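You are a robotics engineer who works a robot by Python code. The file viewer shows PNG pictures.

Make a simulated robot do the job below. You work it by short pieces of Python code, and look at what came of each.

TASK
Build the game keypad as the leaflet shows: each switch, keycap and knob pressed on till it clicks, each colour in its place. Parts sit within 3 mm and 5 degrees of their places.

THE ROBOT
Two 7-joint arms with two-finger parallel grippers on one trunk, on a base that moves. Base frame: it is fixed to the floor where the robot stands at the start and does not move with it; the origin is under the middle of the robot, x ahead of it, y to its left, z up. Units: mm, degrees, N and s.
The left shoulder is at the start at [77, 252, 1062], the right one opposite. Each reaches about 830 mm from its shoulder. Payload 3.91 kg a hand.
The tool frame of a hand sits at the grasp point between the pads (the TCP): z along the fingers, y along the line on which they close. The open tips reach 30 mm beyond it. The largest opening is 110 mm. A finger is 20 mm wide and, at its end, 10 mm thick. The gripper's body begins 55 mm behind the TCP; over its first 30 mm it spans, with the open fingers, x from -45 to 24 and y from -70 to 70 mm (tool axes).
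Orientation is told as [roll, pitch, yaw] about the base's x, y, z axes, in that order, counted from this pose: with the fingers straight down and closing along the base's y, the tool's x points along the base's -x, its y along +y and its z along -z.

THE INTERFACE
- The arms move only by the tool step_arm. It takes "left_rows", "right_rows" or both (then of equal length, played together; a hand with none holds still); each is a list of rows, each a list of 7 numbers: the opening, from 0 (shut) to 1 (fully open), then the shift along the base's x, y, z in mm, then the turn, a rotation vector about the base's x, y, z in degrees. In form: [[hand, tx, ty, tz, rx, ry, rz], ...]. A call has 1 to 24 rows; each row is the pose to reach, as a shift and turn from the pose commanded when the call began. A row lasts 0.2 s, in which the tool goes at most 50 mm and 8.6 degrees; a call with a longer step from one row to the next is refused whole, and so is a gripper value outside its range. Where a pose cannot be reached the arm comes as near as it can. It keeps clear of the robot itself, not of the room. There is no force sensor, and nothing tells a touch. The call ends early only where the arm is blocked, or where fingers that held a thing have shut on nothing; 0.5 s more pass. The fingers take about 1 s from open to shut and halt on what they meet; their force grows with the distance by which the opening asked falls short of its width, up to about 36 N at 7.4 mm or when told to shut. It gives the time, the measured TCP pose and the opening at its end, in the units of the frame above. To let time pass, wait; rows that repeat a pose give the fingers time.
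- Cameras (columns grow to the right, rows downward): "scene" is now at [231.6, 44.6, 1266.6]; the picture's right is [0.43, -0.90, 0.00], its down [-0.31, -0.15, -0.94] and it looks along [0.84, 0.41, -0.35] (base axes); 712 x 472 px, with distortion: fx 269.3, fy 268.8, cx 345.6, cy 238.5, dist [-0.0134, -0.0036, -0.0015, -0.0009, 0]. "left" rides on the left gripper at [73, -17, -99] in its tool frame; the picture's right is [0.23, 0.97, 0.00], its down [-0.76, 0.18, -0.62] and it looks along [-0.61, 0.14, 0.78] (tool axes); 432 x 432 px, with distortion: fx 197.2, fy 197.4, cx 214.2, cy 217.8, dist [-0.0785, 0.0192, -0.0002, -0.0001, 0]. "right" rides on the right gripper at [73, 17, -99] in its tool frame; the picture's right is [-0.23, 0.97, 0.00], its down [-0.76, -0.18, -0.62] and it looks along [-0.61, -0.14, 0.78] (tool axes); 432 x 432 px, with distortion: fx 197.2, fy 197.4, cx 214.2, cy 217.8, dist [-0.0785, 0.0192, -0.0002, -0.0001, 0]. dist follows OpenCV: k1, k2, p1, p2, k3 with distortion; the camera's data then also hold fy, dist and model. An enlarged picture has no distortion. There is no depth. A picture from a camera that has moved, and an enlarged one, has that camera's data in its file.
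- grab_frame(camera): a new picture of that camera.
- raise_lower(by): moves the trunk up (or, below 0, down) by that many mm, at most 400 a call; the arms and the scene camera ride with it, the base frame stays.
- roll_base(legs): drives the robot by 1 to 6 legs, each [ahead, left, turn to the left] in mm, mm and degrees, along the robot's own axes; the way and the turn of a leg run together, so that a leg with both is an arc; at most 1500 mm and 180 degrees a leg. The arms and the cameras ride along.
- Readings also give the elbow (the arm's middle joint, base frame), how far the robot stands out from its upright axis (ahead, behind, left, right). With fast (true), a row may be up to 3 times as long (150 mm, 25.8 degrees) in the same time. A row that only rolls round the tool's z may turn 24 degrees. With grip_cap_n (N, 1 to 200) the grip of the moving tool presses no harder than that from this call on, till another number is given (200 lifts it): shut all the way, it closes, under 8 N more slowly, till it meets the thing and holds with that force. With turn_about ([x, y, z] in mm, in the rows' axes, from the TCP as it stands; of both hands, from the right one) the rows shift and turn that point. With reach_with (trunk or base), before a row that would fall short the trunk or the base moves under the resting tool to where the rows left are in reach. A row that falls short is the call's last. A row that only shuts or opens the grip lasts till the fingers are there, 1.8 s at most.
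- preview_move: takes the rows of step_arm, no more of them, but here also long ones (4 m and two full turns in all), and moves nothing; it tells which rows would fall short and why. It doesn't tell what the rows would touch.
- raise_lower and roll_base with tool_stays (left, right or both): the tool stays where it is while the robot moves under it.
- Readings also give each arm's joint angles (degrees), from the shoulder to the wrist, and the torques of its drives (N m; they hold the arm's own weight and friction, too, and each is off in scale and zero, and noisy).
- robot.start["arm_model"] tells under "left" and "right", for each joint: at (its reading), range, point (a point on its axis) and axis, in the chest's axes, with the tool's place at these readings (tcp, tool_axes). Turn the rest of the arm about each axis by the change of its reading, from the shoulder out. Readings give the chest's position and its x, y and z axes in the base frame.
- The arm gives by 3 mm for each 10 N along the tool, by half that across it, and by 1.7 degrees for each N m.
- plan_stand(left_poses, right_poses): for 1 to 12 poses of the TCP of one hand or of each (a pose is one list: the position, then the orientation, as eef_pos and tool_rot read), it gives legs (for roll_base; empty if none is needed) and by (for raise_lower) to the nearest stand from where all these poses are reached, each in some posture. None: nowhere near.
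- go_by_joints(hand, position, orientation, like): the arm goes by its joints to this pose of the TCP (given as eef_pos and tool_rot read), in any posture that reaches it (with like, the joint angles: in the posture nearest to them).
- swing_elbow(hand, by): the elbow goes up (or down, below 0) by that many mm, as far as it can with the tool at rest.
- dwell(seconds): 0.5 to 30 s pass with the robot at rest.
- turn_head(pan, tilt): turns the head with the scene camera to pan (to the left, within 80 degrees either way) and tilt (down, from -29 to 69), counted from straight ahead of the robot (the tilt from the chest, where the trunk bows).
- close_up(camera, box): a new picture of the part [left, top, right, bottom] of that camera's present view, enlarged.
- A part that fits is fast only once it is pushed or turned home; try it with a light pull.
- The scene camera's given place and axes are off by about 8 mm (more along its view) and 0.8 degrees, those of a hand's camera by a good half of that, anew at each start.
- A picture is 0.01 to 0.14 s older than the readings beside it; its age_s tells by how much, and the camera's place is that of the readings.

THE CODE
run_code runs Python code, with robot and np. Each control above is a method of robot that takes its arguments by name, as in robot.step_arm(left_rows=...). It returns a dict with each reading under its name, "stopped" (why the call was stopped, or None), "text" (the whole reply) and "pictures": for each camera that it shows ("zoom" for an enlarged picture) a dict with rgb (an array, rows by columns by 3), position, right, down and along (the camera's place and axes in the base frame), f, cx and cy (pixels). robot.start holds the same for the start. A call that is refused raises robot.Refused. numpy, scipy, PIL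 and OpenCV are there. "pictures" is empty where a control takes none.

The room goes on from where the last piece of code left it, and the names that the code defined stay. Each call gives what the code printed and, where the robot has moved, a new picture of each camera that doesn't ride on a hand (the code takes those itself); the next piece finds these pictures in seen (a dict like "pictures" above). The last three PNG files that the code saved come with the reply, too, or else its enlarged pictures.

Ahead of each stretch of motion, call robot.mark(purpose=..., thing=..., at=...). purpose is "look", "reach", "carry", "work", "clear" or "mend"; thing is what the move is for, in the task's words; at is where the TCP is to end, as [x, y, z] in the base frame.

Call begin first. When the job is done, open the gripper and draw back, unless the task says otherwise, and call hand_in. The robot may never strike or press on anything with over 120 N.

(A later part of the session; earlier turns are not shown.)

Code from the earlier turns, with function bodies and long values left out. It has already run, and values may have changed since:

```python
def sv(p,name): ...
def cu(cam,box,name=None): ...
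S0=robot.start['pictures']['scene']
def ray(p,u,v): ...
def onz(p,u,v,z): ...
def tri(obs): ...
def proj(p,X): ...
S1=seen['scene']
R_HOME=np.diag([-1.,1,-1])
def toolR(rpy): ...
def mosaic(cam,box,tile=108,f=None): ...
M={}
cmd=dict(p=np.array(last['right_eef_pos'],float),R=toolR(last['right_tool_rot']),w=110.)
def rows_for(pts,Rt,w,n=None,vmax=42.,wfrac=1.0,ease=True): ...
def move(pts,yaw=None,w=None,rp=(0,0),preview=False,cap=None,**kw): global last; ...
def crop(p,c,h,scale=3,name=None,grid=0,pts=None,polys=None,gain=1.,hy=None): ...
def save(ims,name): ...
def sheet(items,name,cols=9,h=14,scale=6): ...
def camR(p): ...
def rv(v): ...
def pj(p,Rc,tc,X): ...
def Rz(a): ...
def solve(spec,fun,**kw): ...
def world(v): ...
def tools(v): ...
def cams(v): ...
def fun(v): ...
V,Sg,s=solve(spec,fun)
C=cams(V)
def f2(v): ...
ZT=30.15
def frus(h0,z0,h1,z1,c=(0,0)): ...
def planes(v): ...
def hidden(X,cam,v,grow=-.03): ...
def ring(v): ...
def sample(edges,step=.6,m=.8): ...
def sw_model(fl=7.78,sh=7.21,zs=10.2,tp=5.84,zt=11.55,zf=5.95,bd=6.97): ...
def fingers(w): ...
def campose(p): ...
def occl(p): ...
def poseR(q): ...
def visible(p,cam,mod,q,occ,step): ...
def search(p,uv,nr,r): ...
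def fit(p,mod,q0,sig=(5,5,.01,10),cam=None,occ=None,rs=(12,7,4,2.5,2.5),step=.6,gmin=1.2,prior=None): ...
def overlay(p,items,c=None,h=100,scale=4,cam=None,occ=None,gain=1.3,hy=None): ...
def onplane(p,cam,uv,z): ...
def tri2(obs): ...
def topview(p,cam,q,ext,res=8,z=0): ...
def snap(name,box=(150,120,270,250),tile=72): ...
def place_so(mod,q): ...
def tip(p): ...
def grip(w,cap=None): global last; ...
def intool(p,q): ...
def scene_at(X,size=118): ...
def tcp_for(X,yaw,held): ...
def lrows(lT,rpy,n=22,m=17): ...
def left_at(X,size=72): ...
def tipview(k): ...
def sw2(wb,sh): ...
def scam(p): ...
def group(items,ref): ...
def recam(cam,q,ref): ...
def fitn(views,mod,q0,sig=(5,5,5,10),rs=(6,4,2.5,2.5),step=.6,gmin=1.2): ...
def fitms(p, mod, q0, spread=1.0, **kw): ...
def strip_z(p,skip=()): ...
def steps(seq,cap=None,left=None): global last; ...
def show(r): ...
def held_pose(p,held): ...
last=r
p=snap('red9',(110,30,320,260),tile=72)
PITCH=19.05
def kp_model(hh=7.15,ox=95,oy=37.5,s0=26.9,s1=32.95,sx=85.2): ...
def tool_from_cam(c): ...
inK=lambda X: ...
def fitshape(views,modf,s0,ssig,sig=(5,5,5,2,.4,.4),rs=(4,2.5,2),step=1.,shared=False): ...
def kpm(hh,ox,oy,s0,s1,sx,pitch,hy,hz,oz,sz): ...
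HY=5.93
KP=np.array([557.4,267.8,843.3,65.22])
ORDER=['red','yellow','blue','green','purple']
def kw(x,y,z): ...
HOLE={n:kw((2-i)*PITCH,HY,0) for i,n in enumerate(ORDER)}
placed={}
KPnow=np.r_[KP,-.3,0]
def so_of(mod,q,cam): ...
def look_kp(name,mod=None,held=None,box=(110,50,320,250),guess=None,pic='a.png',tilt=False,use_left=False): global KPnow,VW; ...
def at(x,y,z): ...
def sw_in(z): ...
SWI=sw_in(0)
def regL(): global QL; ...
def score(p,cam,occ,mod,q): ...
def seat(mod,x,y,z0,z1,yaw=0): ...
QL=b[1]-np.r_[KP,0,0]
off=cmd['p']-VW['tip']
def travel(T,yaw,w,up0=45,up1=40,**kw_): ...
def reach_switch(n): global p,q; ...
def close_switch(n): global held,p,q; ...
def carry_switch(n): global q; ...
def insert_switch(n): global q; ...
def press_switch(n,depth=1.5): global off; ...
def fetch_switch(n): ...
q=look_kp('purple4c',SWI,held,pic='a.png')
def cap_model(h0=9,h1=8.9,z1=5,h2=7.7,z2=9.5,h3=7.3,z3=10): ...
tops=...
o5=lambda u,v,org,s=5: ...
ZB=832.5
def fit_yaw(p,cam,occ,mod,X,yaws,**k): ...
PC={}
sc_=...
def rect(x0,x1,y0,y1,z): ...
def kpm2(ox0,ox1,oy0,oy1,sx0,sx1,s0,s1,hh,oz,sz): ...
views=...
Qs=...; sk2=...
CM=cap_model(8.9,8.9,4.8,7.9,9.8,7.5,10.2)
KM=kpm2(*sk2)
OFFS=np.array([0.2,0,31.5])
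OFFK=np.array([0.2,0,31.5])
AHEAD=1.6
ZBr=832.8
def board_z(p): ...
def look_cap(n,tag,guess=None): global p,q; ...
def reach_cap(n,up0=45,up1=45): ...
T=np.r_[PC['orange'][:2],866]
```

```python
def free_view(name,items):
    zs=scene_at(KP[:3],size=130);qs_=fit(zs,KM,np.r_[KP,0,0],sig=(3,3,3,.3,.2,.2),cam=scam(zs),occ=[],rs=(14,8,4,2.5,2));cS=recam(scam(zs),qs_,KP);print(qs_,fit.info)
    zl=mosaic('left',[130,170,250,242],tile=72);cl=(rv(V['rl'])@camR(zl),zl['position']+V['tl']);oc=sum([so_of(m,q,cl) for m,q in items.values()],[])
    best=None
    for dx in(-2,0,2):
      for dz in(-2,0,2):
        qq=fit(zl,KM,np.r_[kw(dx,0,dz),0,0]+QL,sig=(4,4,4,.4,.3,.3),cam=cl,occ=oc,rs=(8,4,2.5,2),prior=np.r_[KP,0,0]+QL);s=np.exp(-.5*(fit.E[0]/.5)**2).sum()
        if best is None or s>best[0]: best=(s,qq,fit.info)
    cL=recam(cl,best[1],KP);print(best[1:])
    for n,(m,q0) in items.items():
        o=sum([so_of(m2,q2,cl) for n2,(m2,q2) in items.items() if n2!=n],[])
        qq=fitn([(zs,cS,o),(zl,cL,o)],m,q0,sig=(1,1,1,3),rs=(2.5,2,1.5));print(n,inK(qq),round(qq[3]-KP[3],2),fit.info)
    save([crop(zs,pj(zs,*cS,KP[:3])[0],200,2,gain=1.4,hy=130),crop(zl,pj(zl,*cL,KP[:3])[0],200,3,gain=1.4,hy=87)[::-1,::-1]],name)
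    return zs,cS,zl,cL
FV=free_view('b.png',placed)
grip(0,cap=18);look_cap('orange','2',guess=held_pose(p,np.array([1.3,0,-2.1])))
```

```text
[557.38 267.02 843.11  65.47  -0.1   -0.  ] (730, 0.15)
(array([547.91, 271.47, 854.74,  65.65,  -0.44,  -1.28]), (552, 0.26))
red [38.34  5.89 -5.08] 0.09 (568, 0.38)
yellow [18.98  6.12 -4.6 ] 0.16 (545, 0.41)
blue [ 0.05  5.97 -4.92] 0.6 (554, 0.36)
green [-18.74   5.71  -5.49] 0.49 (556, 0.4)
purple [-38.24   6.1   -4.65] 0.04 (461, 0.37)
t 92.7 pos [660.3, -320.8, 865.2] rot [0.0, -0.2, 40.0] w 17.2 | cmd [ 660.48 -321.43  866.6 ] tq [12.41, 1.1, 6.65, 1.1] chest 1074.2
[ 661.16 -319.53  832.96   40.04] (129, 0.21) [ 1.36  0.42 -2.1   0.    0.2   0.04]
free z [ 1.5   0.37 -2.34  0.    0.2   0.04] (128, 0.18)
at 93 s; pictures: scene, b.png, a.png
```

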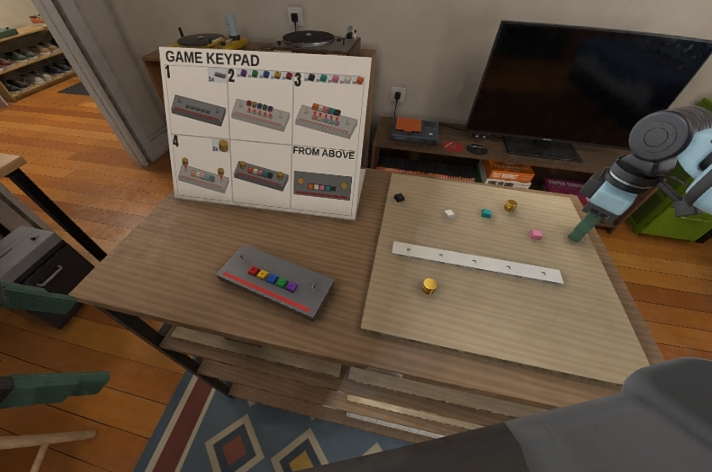

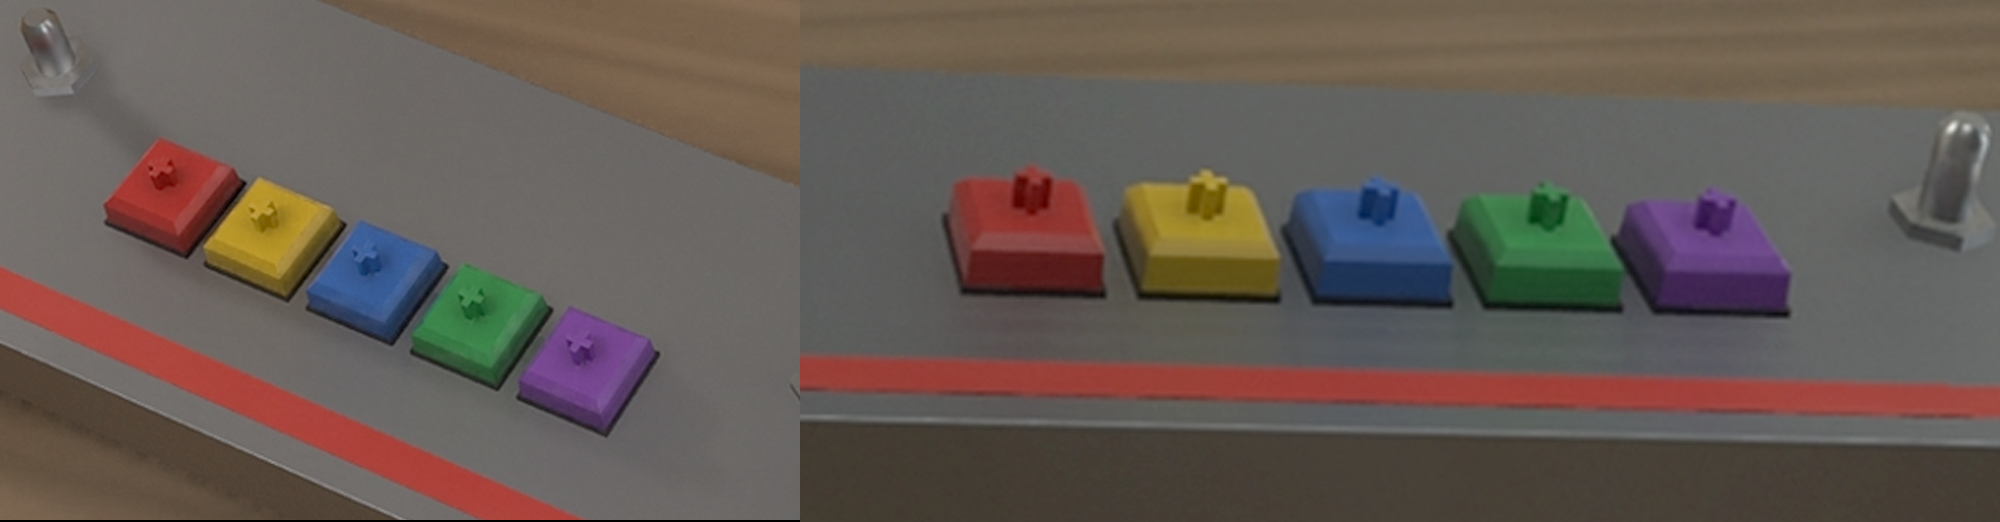

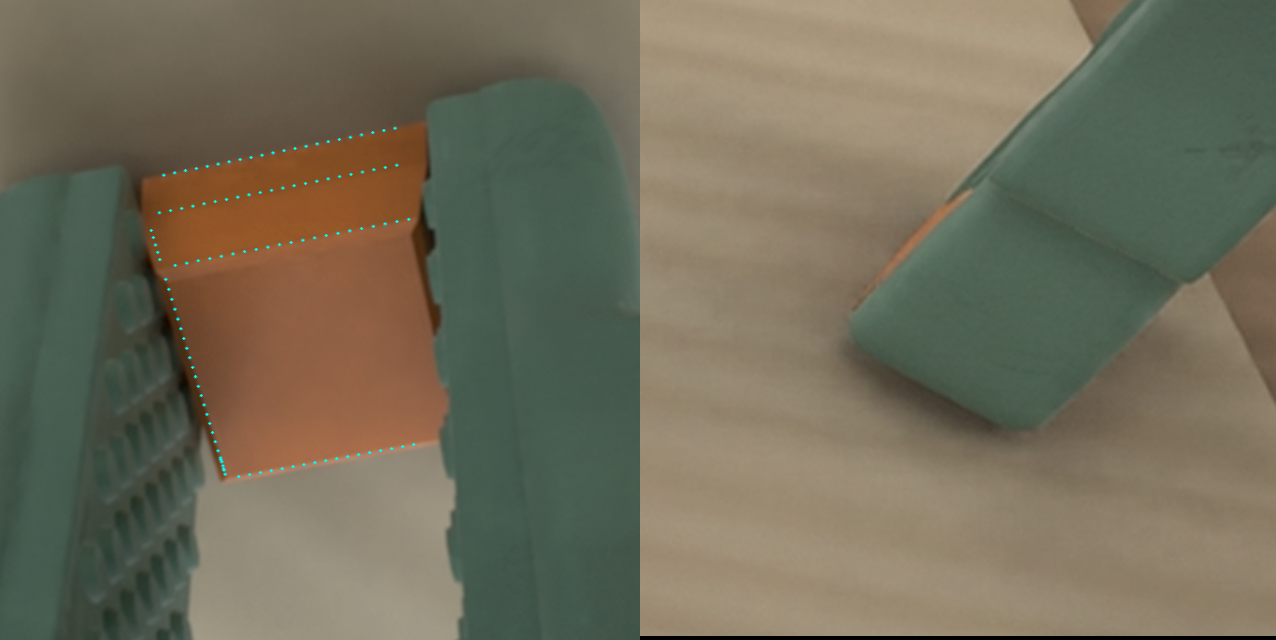

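```python
CAPON=dict(orange='red',white='yellow',pink='blue',teal='green',black='purple')
held=np.array([1.36,0,-2.1]);p0=p
def carry_cap(n,up0=50):
    global q
    T=HOLE[CAPON[n]][:3]+[0,0,HOV]-Rz(KP[3])@held+OFFK
    robot.mark(purpose='carry',thing=n+' keycap',at=list(map(float,T-[0,0,HOV-5])))
    travel(T,KP[3],0,up0=up0,up1=42,vmax=47)
    q=look_kp(n+'3',CM,held,pic='b.png');print('target',inK(HOLE[CAPON[n]]))
HOV=13
robot.mark(purpose='carry',thing='orange keycap',at=list(map(float,HOLE['red'][:3]+[0,0,37])))
move([cmd['p']+[0,0,4]],n=2)
look_cap('orange','2b',guess=held_pose(dict(tcp=np.array(last['right_eef_pos']),rpy=last['right_tool_rot']),held))
if abs(intool(p,q)[0]-1.36)<.2 and p['w']>16.9: carry_cap('orange',46)
```

```text
t 93.4 pos [659.7, -321.5, 868.5] rot [0.0, -0.2, 40.0] w 17.2 | cmd [ 660.48 -321.43  870.6 ] tq [12.74, 1.06, 6.8, 1.15] chest 1074.2
[ 660.56 -320.24  836.25   40.08] (129, 0.32) [ 1.36  0.42 -2.1   0.    0.2   0.08]
free z [ 1.41  0.4  -2.19  0.    0.2   0.08] (129, 0.34)
t 98.5 pos [567.3, 304.0, 886.8] rot [-0.2, 0.0, 65.3] w 17.2 | cmd [567.62 303.64 889.9 ] tq [19.2, -0.76, 6.23, 0.95] chest 1077.5
keypad [557.23 266.9  842.58  65.49  -0.34  -0.07] (365, 0.09) | tips in keypad [37.86  6.08 14.28] rpy [ 0.01 -0.28 -0.19]
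part: expected [39.23  6.07 12.19] seen [39.45  5.92 11.76] yaw 0.13 [] (209, 0.42) scene (552, 0.17) in hand [ 1.58 -0.15 -2.52]
target [38.1   5.93  0.  ]
at 98 s; pictures: scene, a.png, b.png
```

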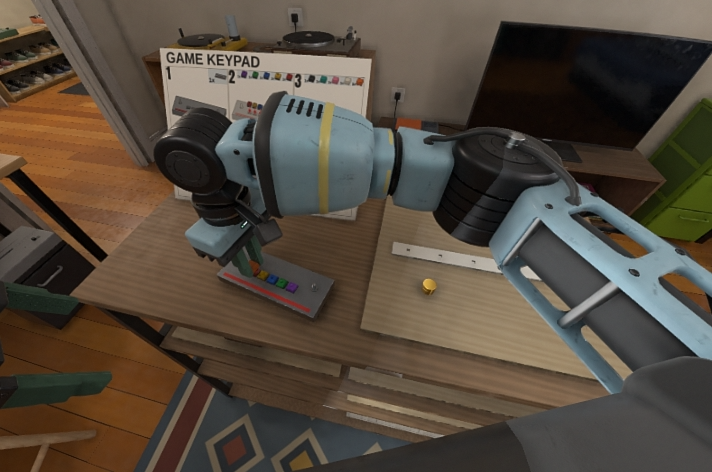

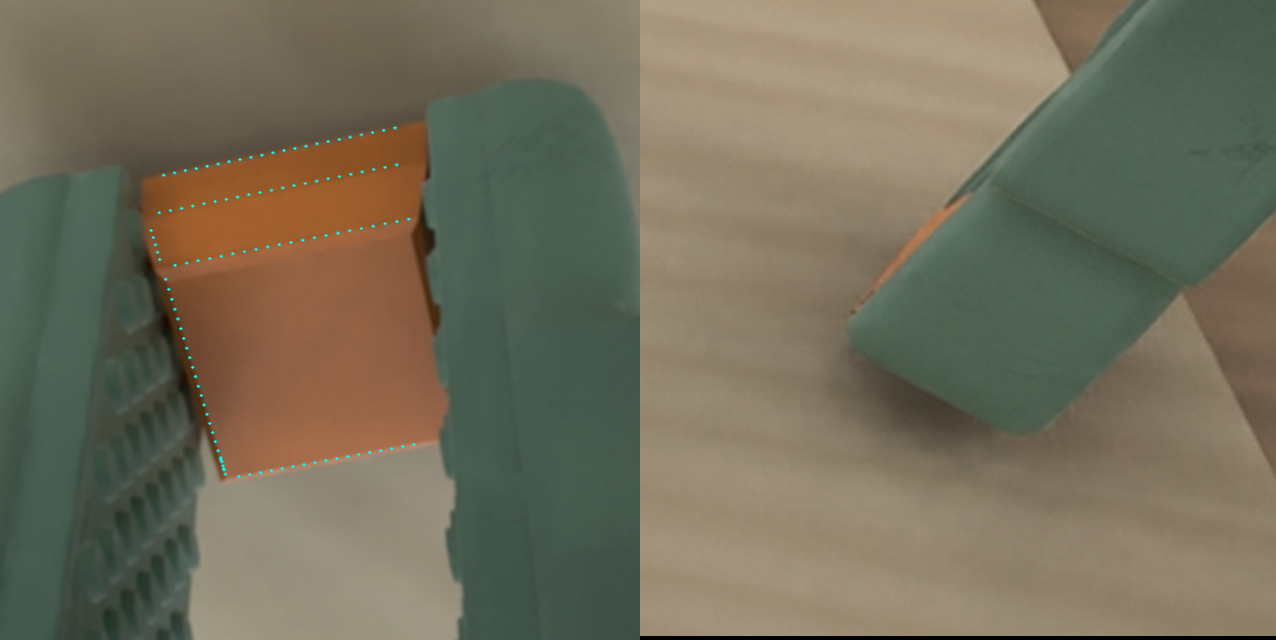

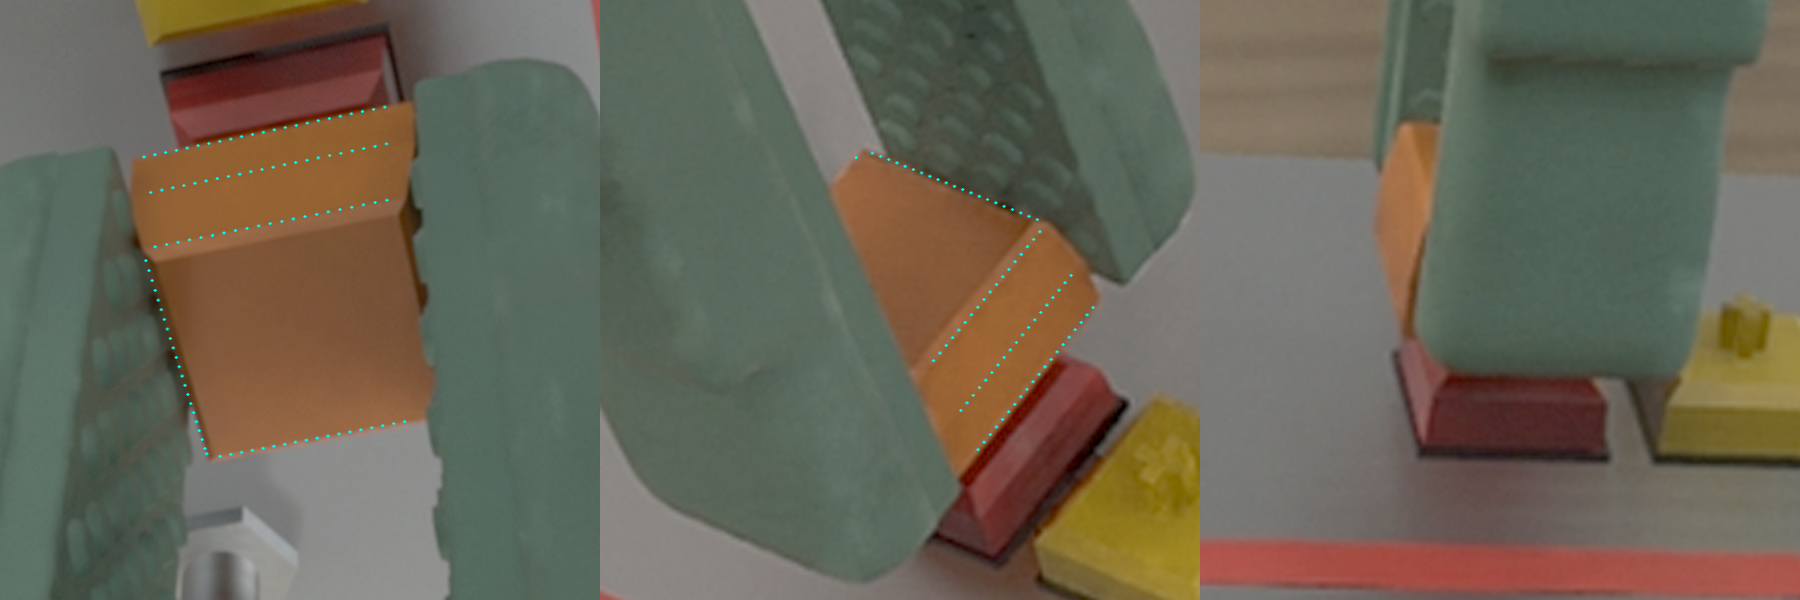

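```python
def check_sw(qpart=None,mod=None):
    oc=VW['occ'][:5]+([] if qpart is None else so_of(mod,qpart,VW['cR']))+sum([place_so(m,qq) for n,(m,qq) in placed.items() if n in CAPON],[])
    Gs=group([placed[n] for n in ORDER],KP)
    out=[]
    for a,b in(('p','cR'),('zs','cS')):
        qq=fitms(VW[a],Gs,KP,spread=.4,sig=(1,1,.01,.05),cam=VW[b],occ=oc,rs=(3,2,2));out.append(inK(qq));print('  switches seen by',a,inK(qq),fit.info)
    return out
check_sw(q,CM)
VW_or=dict(VW)
sc2,Qs=fitshape([(M['orange1'],campose(M['orange1']),occl(M['orange1']),np.array([661.2,-319.5,832.8,40.15]))],lambda a,b,c:(lambda m:dict(so=m['so'],ed=m['ed'][:12]+m['ed'][16:]))(cap_model(a,a,4.8,b,c,b-.5,c+.5)),[8.9,7.9,9.8],.3,sig=(2,2,.01,2),step=.5);print(sc2,Qs)
```

```text
switches seen by p [0.16 0.14 0.  ] (1362, 0.49)
  switches seen by zs [0.03 0.05 0.  ] (1402, 0.38)
res [0.25]
[8.97 7.94 9.67] [array([ 661.37, -319.42,  832.8 ,   40.13])]
at 98 s; pictures: none, as the robot has not moved
```

```python
CM=cap_model(8.96,8.96,4.8,7.94,9.7,7.45,10.2);CM['ed']=CM['ed'][:12]+CM['ed'][16:]
def lower_cap(n,z,bias=(0,0)):
    global q,off,c_free
    off=cmd['p']-VW['tip']
    qe=.5*(q[:3]+VW['tip']+VW['Rt']@R_HOME@held)
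    d=HOLE[CAPON[n]][:3]+Rz(KP[3])@[*bias,z]-qe;c0=cmd['p'].copy();y=VW['qk'][3]
    steps([(c0+d*[.85,.85,.1],0),(c0+d*[1,1,.4],0),(c0+d*[1,1,.75],0),(c0+d,0)])
    q=look_kp(n+'4',CM,held,pic='a.png');e=inK(q)-inK(HOLE[CAPON[n]]);print('err',e,'give',Rz(-KP[3])@(VW['tip']+off-cmd['p']));return e
lower_cap('orange',5.5,(.1,.1))
```

```text
t 99.5 pos [566.9, 302.3, 882.5] rot [-0.1, 0.0, 65.4] w 17.2 | cmd [567.1  302.62 883.43] tq [18.62, -1.29, 5.56, 1.3] chest 1077.5
keypad [557.44 266.46 843.    65.65  -0.34  -0.02] (358, 0.08) | tips in keypad [36.5   6.08  9.56] rpy [ 0.06 -0.3  -0.25]
part: expected [37.87  6.08  7.46] seen [38.28  5.88  6.81] yaw -0.19 [] (210, 0.66) scene (539, 0.17) in hand [ 1.77 -0.19 -2.76]
err [ 0.18 -0.05  6.81] give [-0.22 -0.03  1.75]
at 100 s; pictures: scene, a.png
```

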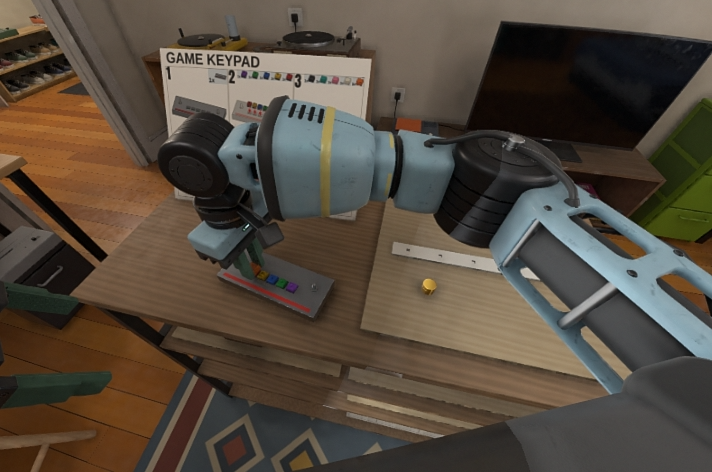

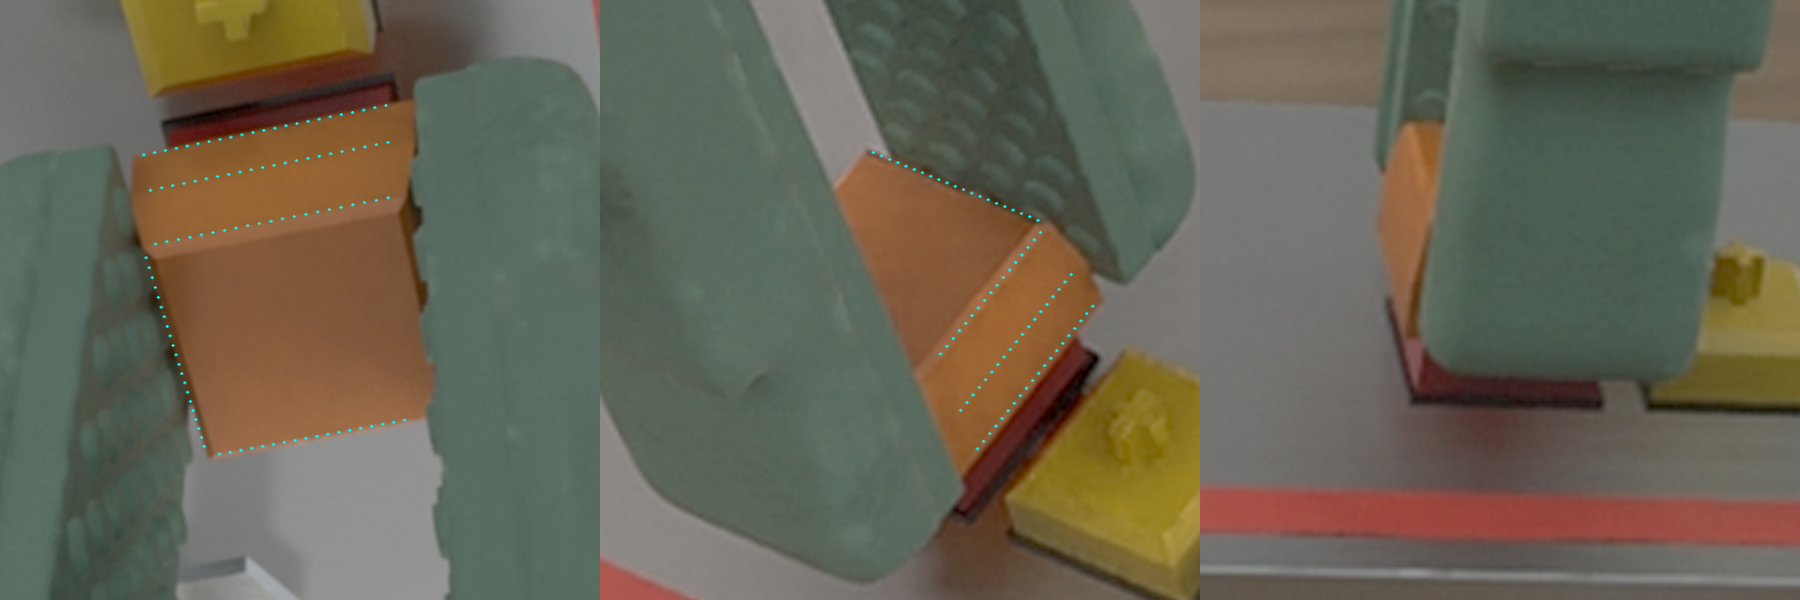

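```python
def push(n,dz,tag,dxy=(0,0),cap=None,pic='a.png',mod=None,tgt=None):
    global q
    c0=cmd['p'].copy();d=Rz(KP[3])@[*dxy,dz];k=max(2,int(np.ceil(abs(dz)/2.5)))
    steps([(c0+d*[1,1,(i+1)/k],0) for i in range(k)],cap=cap)
    q=look_kp(n+tag,mod or CM,held,pic=pic);e=inK(q)-inK(HOLE[CAPON[n]] if tgt is None else tgt);g=Rz(-KP[3])@(VW['tip']+off-cmd['p']);print('err',e,'give',g);return e,g
robot.mark(purpose='work',thing='orange keycap',at=list(map(float,VW['tip']+[0,0,ZT-1.5])))
push('orange',-4.8,'5',cap=25)
```

```text
t 100.3 pos [566.8, 302.3, 882.5] rot [-0.2, -0.3, 65.3] w 17.1 | cmd [567.1  302.62 878.63] tq [13.86, -1.13, 2.36, 1.37] chest 1077.4
keypad [557.41 266.62 842.99  65.52  -0.24  -0.07] (358, 0.09) | tips in keypad [36.49  6.1   9.5 ] rpy [-0.04 -0.48 -0.22]
part: expected [37.87  6.1   7.41] seen [37.98  6.09  7.21] yaw -0.62 [] (162, 0.72) scene (540, 0.17) in hand [ 1.47 -0.01 -2.3 ]
err [-0.12  0.16  7.21] give [-0.23 -0.01  6.5 ]
at 100 s; pictures: scene, a.png
```

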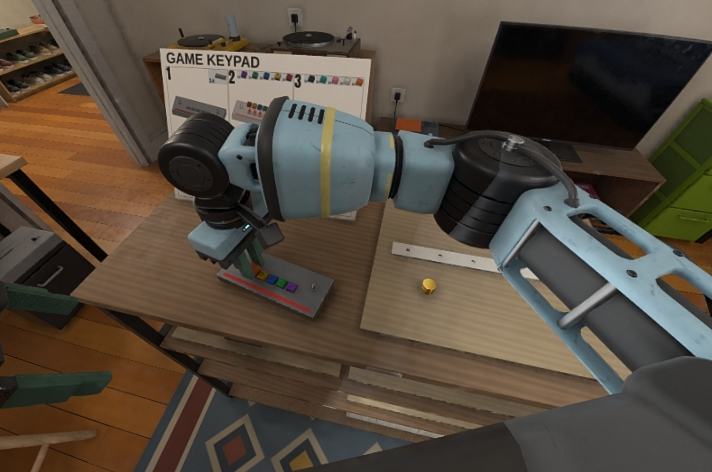

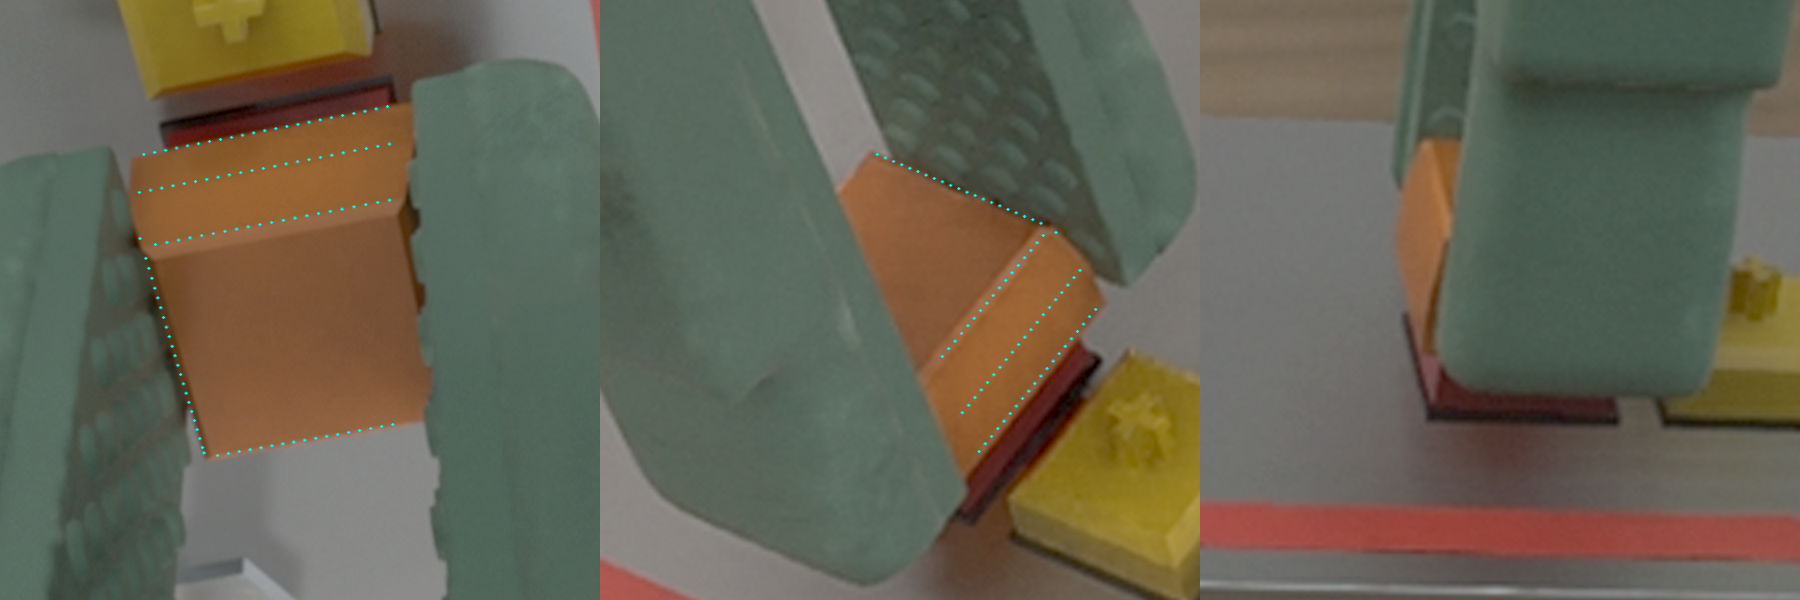

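```python
c0=cmd['p'].copy()
steps([(c0+[0,0,4.5],0),(c0+[0,0,7.6],0)],cap=4)
q=look_kp('orange6',CM,held);print(inK(q)-inK(HOLE['red']),Rz(-KP[3])@(VW['tip']+off-cmd['p']))
```

```text
t 100.9 pos [567.0, 302.2, 882.3] rot [0.3, 0.0, 65.3] w 17.6 | cmd [567.1  302.62 886.23] tq [21.09, -0.91, 7.93, 1.21] chest 1076.1
keypad [557.27 266.57 842.99  65.49  -0.25  -0.02] (352, 0.08) | tips in keypad [36.42  6.07  9.31] rpy [ 0.42 -0.22 -0.19]
part: expected [37.79  6.08  7.22] seen [38.18  5.83  6.84] yaw -0.29 [] (220, 0.64) scene (539, 0.17) in hand [ 1.75 -0.25 -2.47]
[ 0.08 -0.1   6.84] [-0.3  -0.04 -1.29]
at 101 s; pictures: scene, a.png
```

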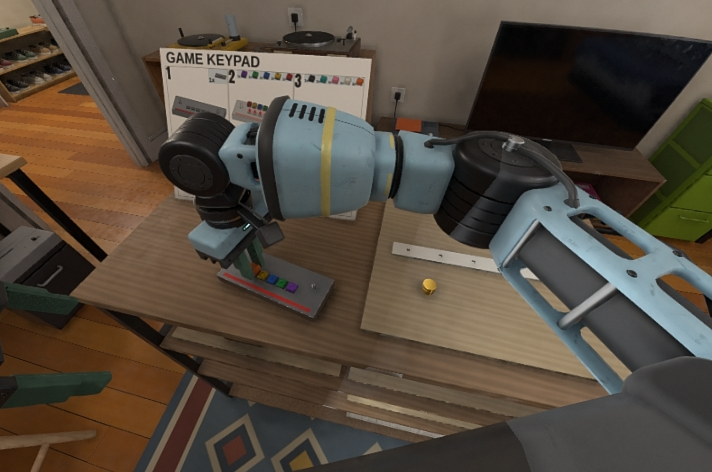

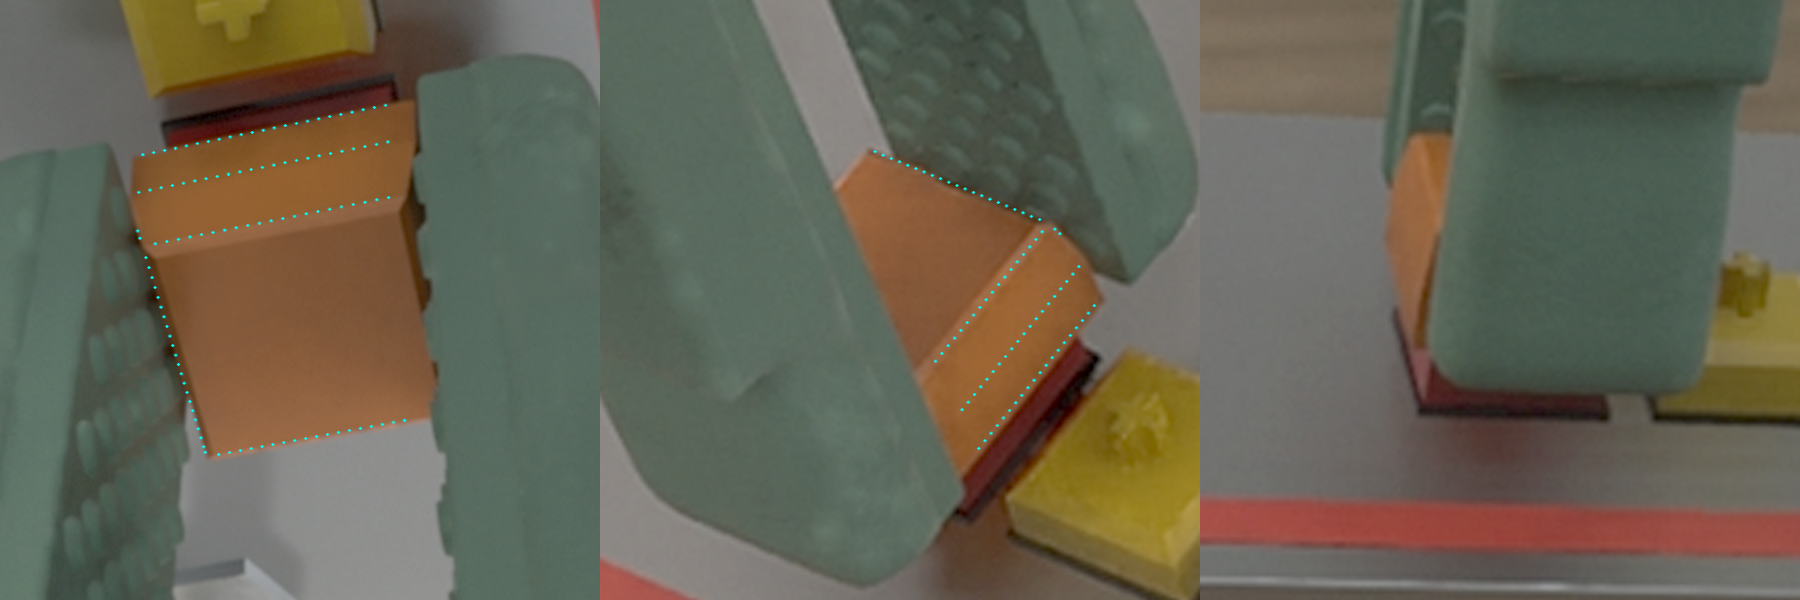

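```python
save([crop(M['S2'],(375,110),175,5,gain=1.5,hy=105,grid=20)],'a.png')
save([crop(M['S2'],(370,92),85,10,gain=1.7,hy=45,grid=10)],'b.png')
kq=np.array([556.76,267.53,843.65,65.13,-.19,.11])
save([crop(M['S2'],(686,980),40,8,gain=1.8,pts=pj(M['S2'],*C['S2'],np.array([[-95.1,37.85,-h] for h in (0,14,16,18,20,22)])@poseR(kq).T+kq[:3]))],'c.png')
```

```text
at 101 s; pictures: a.png, b.png, c.png
```

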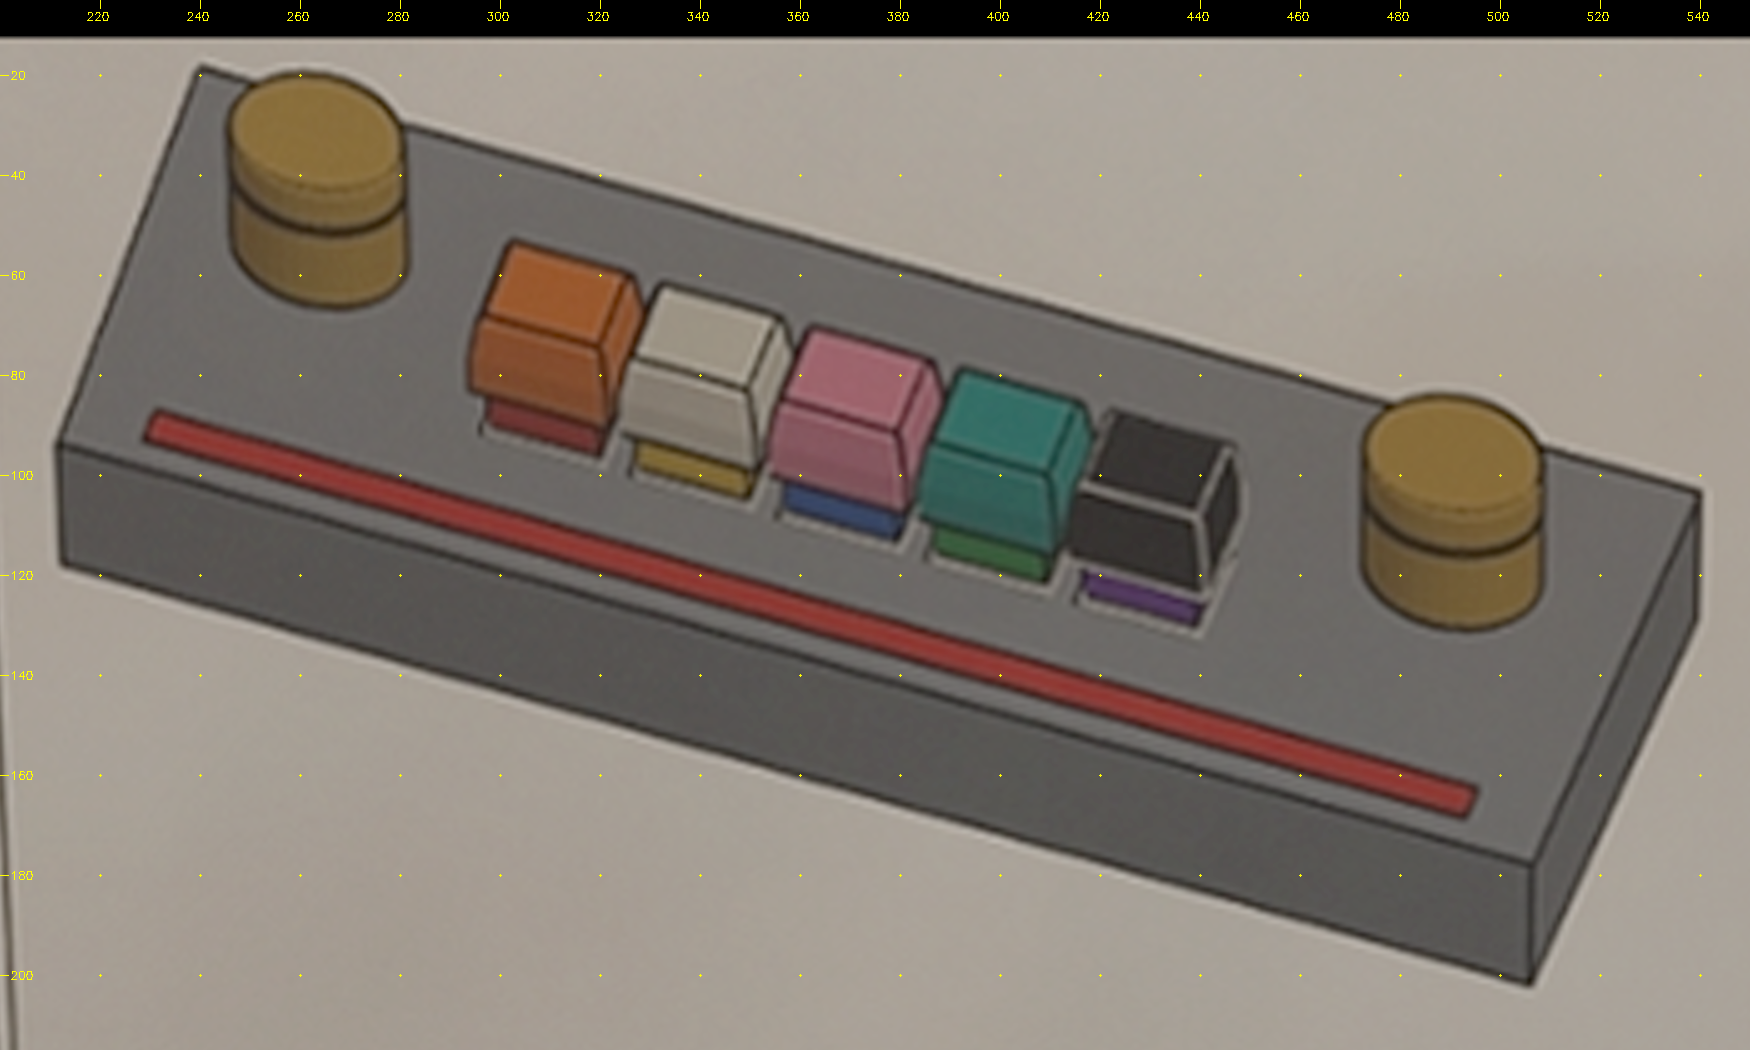

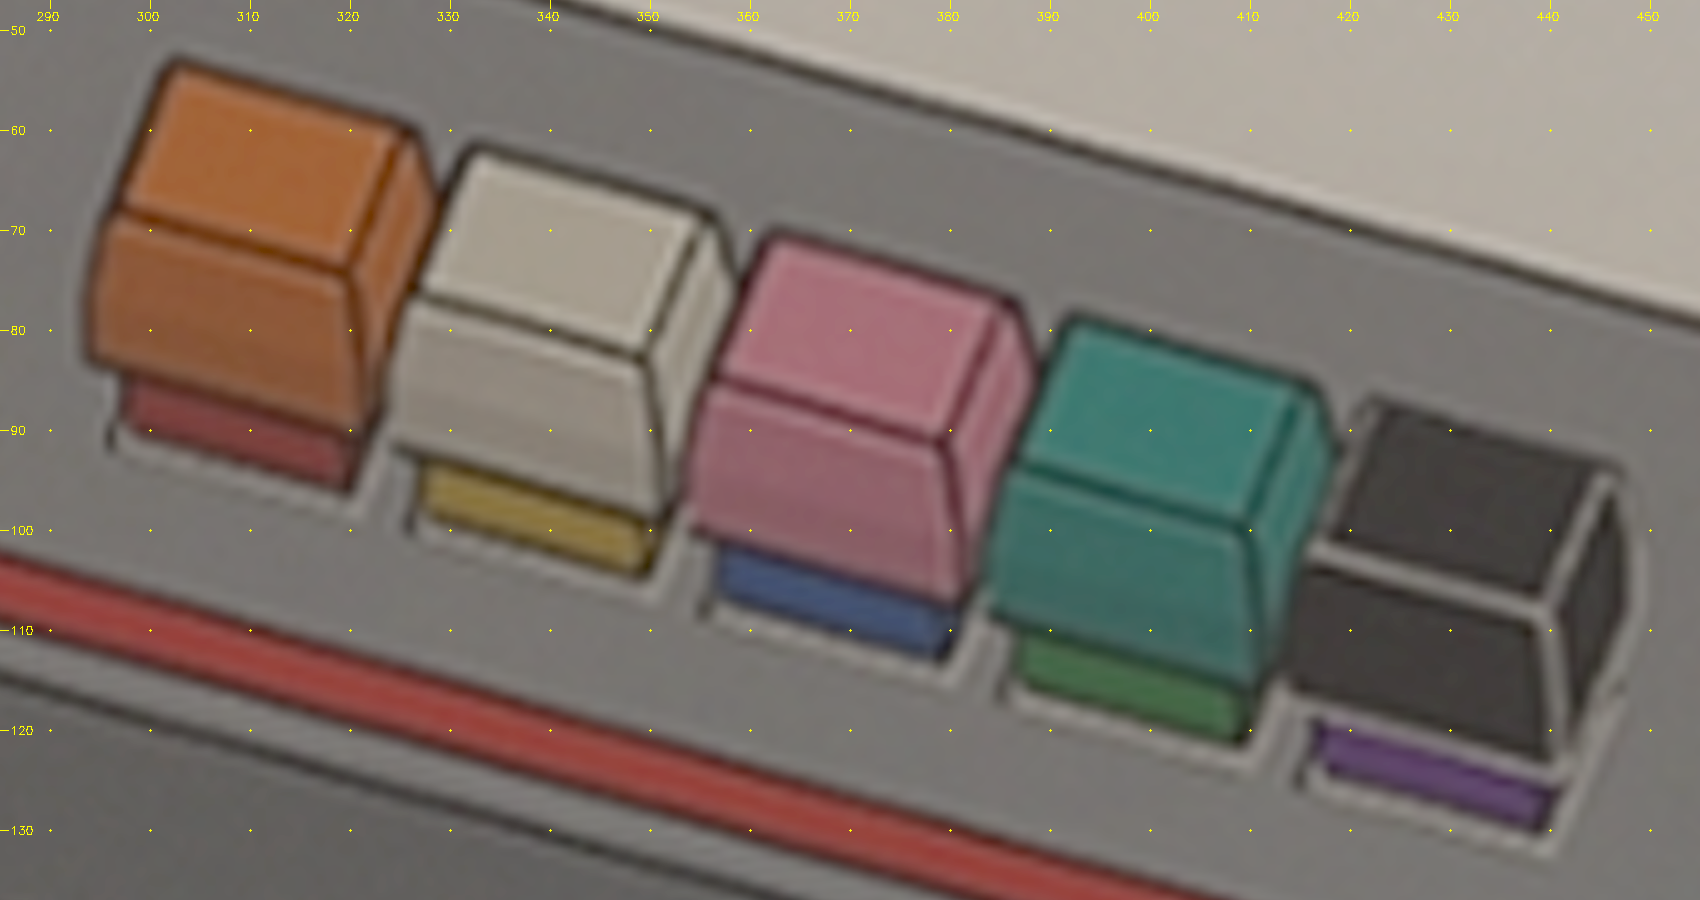

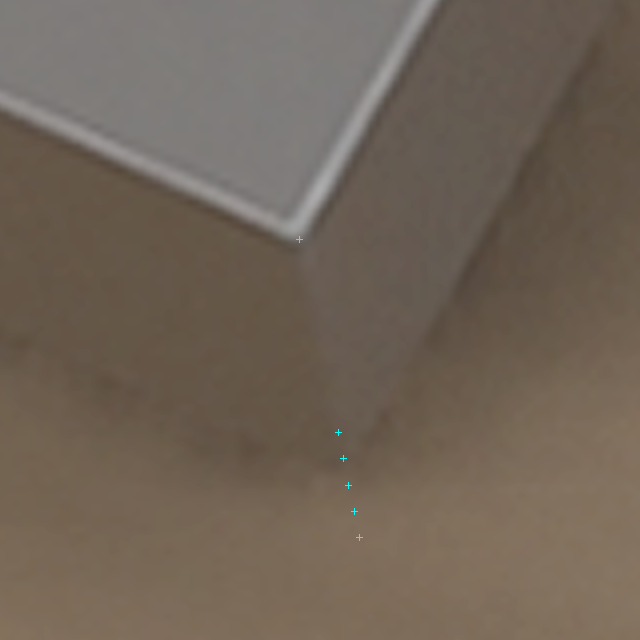

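```python
s2=M['S2']
# leaflet plane from its corners
Lb=onplane(s2,C['S2'],(944,375),827.3);Lb2=onplane(s2,C['S2'],(6,262),827.3);Lt=tri([(S1,599,258),(S0,438,220)])[0]
sS=seen['scene'];print(Lb,Lb2,Lt)
ex=(Lb-Lb2)/np.linalg.norm(Lb-Lb2)
def leaf(uv,tilt):
    h=np.cross([0,0,1],ex);ey=h*np.sin(np.radians(tilt))+np.array([0,0,1])*np.cos(np.radians(tilt));nn=np.cross(ex,ey);R_,o=C['S2'];out=[]
    for u,v in uv:
        d=R_@[(u-s2['cx'])/s2['f'],(v-s2['cy'])/s2['f'],1];X=o+d*((Lb-o)@nn)/(d@nn);out.append([(X-Lb)@ex,(X-Lb)@ey])
    return np.array(out)
a5=lambda u,v:(200+u/5,5+v/5);b10=lambda u,v:(285+u/10,47+v/10)
top=[((95,37.8),a5(59,441)),((95,-37.8),a5(200,66)),((-95,-37.8),a5(1700,491)),((-95,37.8),a5(1535,863))]
bot=[((95,37.8),a5(63,564)),((-95,37.8),a5(1531,985)),((-95,-37.8),a5(1697,618))]
capb=[];capt=[];swb=[]
for i,(fr,fl,tfr,tfl,tbl,tbr,sb) in enumerate([((364,433),(90,358),(346,274),(116,209),(176,60),(403,128),(348,490)),((663,518),(390,444),(644,358),(415,293),(474,146),(703,212),(646,576)),((963,606),(690,530),(944,443),(714,378),(773,232),(1003,298),(946,662)),((1262,690),(990,614),(1244,527),(1012,462),(1073,314),(1305,384),(1244,746))]):
    x=(2-i)*PITCH
    capb+=[((x-9,HY+9),b10(*fr)),((x+9,HY+9),b10(*fl))];capt+=[((x,-1,1),b10(*tfr)),((x,1,1),b10(*tfl)),((x,1,-1),b10(*tbl)),((x,-1,-1),b10(*tbr))];swb+=[((x-7.2,HY+7.2),b10(*sb))]
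above=[((95,-37.8),(577,79)),((-95,-37.8),(925,115)),((-95,37.8),(912,258)),((95,37.8),(573,219))]
def fl_(v):
    az,el=np.radians(v['ae']);r_=np.array([-np.cos(az),-np.sin(az),0]);u_=np.array([np.sin(az)*np.sin(el),-np.cos(az)*np.sin(el),np.cos(el)])
    X=[(*a,0) for a,_ in top]+[(*a,-v['T'][0]) for a,_ in bot]+[(*a,v['zb'][0]) for a,_ in capb]+[(a[0]+a[1]*v['zt'][1],HY+a[2]*v['zt'][1],v['zt'][0]) for a,_ in capt]+[(*a,v['zs'][0]) for a,_ in swb]
    uv=leaf([b for _,b in top+bot+capb+capt+swb],v['tilt'][0]);X=np.array(X)
    e=(np.stack([X@r_,X@u_],1)*v['s']+v['o']-uv).ravel()/.1
    e2=(-np.array([a for a,_ in above])*v['s2']+v['o2']-leaf([b for _,b in above],v['tilt'][0])).ravel()/.25
    return np.r_[e,e2]
Vl,Sl,_=solve(dict(ae=([15,35],30),T=([16],5),zb=([6],5),zt=([16,7.7],5),zs=([1],5),tilt=([25],10),s=([.5],1),o=([-180,80],500),s2=([.5],1),o2=([-60,70],500)),fl_)
print({k:(Vl[k],Sl[k]) for k in Vl},np.std(fl_(Vl)))
regL();qq=fitn([(VW['p'],VW['cR'],VW['occ']),(VW['zs'],VW['cS'],VW['occ'])],CM,q,sig=(.01,.01,2,.3));print(inK(qq))
seat(CM,38.2,6.0,5,8.5)
```

```text
[713.09 124.17 827.3 ] [773.07 475.86 827.3 ] [ 851.21  109.91 1092.02]
{'ae': (array([15.12, 38.2 ]), array([0.06, 0.12])), 'T': (array([18.47]), array([0.17])), 'zb': (array([6.81]), array([0.14])), 'zt': (array([17.08,  7.33]), array([0.13, 0.04])), 'zs': (array([0.89]), array([0.15])), 'tilt': (array([29.77]), array([0.27])), 's': (array([0.6]), array([0.])), 'o': (array([-210.48,   75.11]), array([0.17, 0.07])), 's2': (array([0.64]), array([0.])), 'o2': (array([-76.06,  64.65]), array([0.14, 0.13]))} 0.7591250982929212
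[38.18  5.83  6.84]
seat z by hand/scene/left cam [(6.9, 0.54), (6.3, 0.7), (8.3, 0.5)] all 6.7
at 101 s; pictures: none, as the robot has not moved
```

```python
def release(thing,w=27):
    robot.mark(purpose='clear',thing=thing,at=list(map(float,cmd['p'])))
    steps([(cmd['p']+[0,0,-1.0],w)])
placed['orange']=(CM,kw(2*PITCH,HY,6.8))
release('orange keycap',29)
OFFS=np.array([0.2,0,31.7]);OFFK=np.array([0.1,-0.3,31.9])
PC['white'][3]=108.8
reach_cap('white')
```

```text
t 101.7 pos [568.1, 302.5, 883.0] rot [0.3, 0.0, 65.3] w 28.8 | cmd [567.1  302.62 885.23] tq [19.96, -0.44, 6.17, 1.3] chest 1076.3
t 105.3 pos [722.0, -78.3, 864.6] rot [0.1, -0.1, 108.7] w 28.8 | cmd [721.03 -77.52 866.8 ] tq [18.98, 0.48, 6.55, 1.61] chest 1074.3
[721.39 -75.98 832.33 108.82] (258, 0.6) [ 2.34 -0.22 -2.13 -0.1   0.1   0.12]
free z [ 1.28  0.18 -0.04 -0.1   0.1   0.13] (261, 0.23)
at 105 s; pictures: scene, a.png
```

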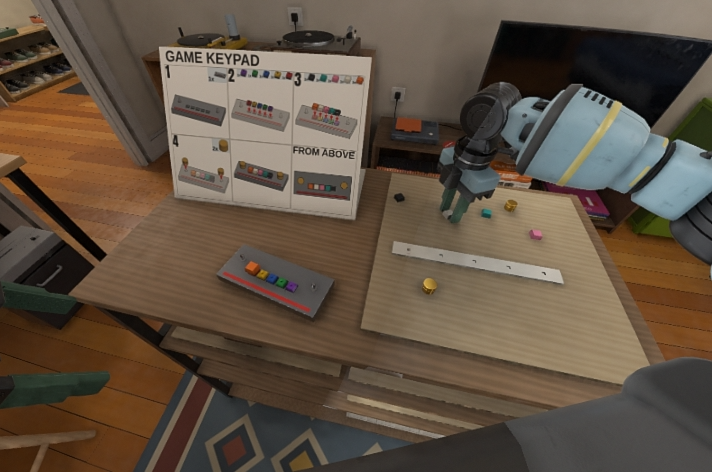

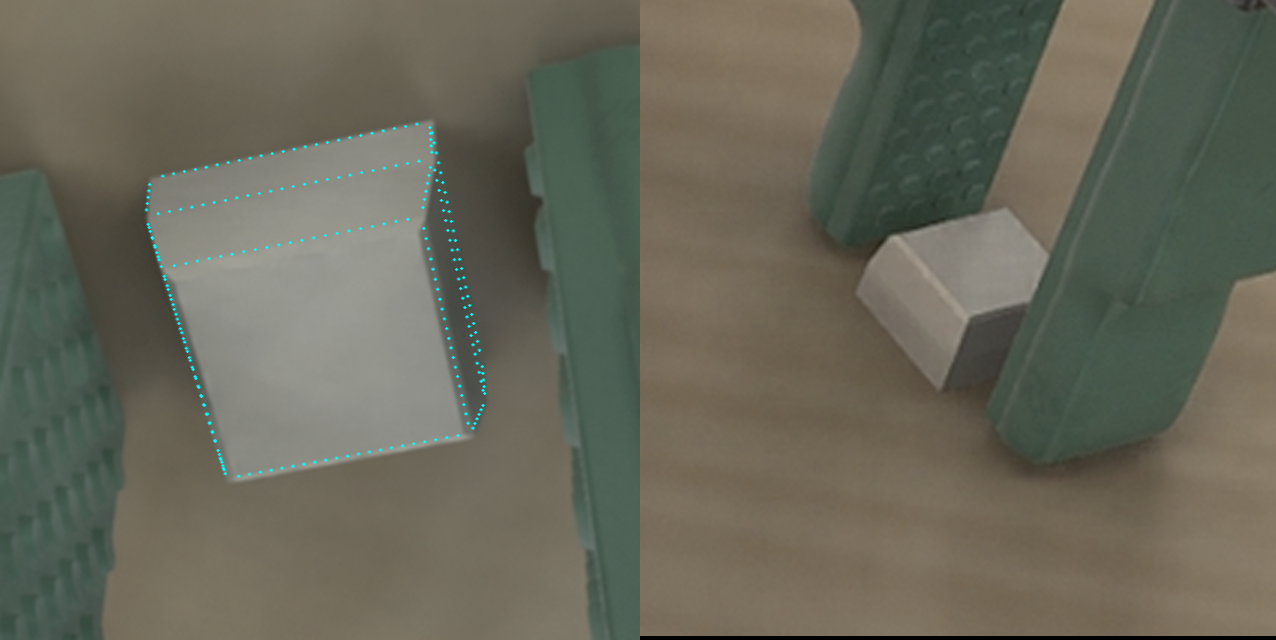

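```python
def close_cap(n):
    global held
    h=intool(p,q);d=np.array([h[0]-AHEAD,h[1],h[2]+2.3])
    if abs(d[0])>.9 or abs(d[1])>.7 or abs(d[2])>.9:
        P1=cmd['p']+Rz(p['rpy'][2])@d;steps([(P1,24),(P1,0)],cap=20);h=np.array([AHEAD,0,-2.3])
    else: grip(0,cap=20)
    look_cap(n,'2',guess=held_pose(dict(tcp=np.array(last['right_eef_pos']),rpy=last['right_tool_rot']),np.array([h[0],0,h[2]])))
    held=intool(p,q)[:3]*[1,0,1];return 16.8<p['w']<17.9
if close_cap('white'): carry_cap('white');check_sw(q,CM)
```

```text
t 106.4 pos [721.9, -78.3, 864.6] rot [0.1, -0.1, 108.7] w 17.3 | cmd [721.03 -77.52 866.8 ] tq [19.05, 0.01, 6.58, 1.36] chest 1074.3
[720.81 -75.99 832.33 109.2 ] (110, 0.2) [ 2.48  0.24 -2.13 -0.1   0.1   0.5 ]
free z [ 2.34  0.29 -1.89 -0.1   0.1   0.49] (106, 0.12)
t 110.1 pos [560.4, 283.4, 888.8] rot [0.1, 0.2, 65.4] w 17.3 | cmd [559.06 285.03 890.33] tq [19.64, -0.72, 6.49, 1.11] chest 1077.1
keypad [558.72 265.73 843.16  65.37  -0.27  -0.14] (372, 0.1) | tips in keypad [16.61  5.82 15.56] rpy [0.34 0.02 0.03]
part: expected [19.09  5.84 13.43] seen [17.94  6.5  15.72] yaw 0.52 [] (224, 0.46) scene (512, 0.16) in hand [1.33 0.67 0.15]
target [19.05  5.93  0.  ]
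  switches seen by p [0.31 0.14 0.  ] (1046, 0.54)
  switches seen by zs [-0.15  0.07 -0.  ] (1068, 0.4)
at 110 s; pictures: scene, a.png, b.png
```

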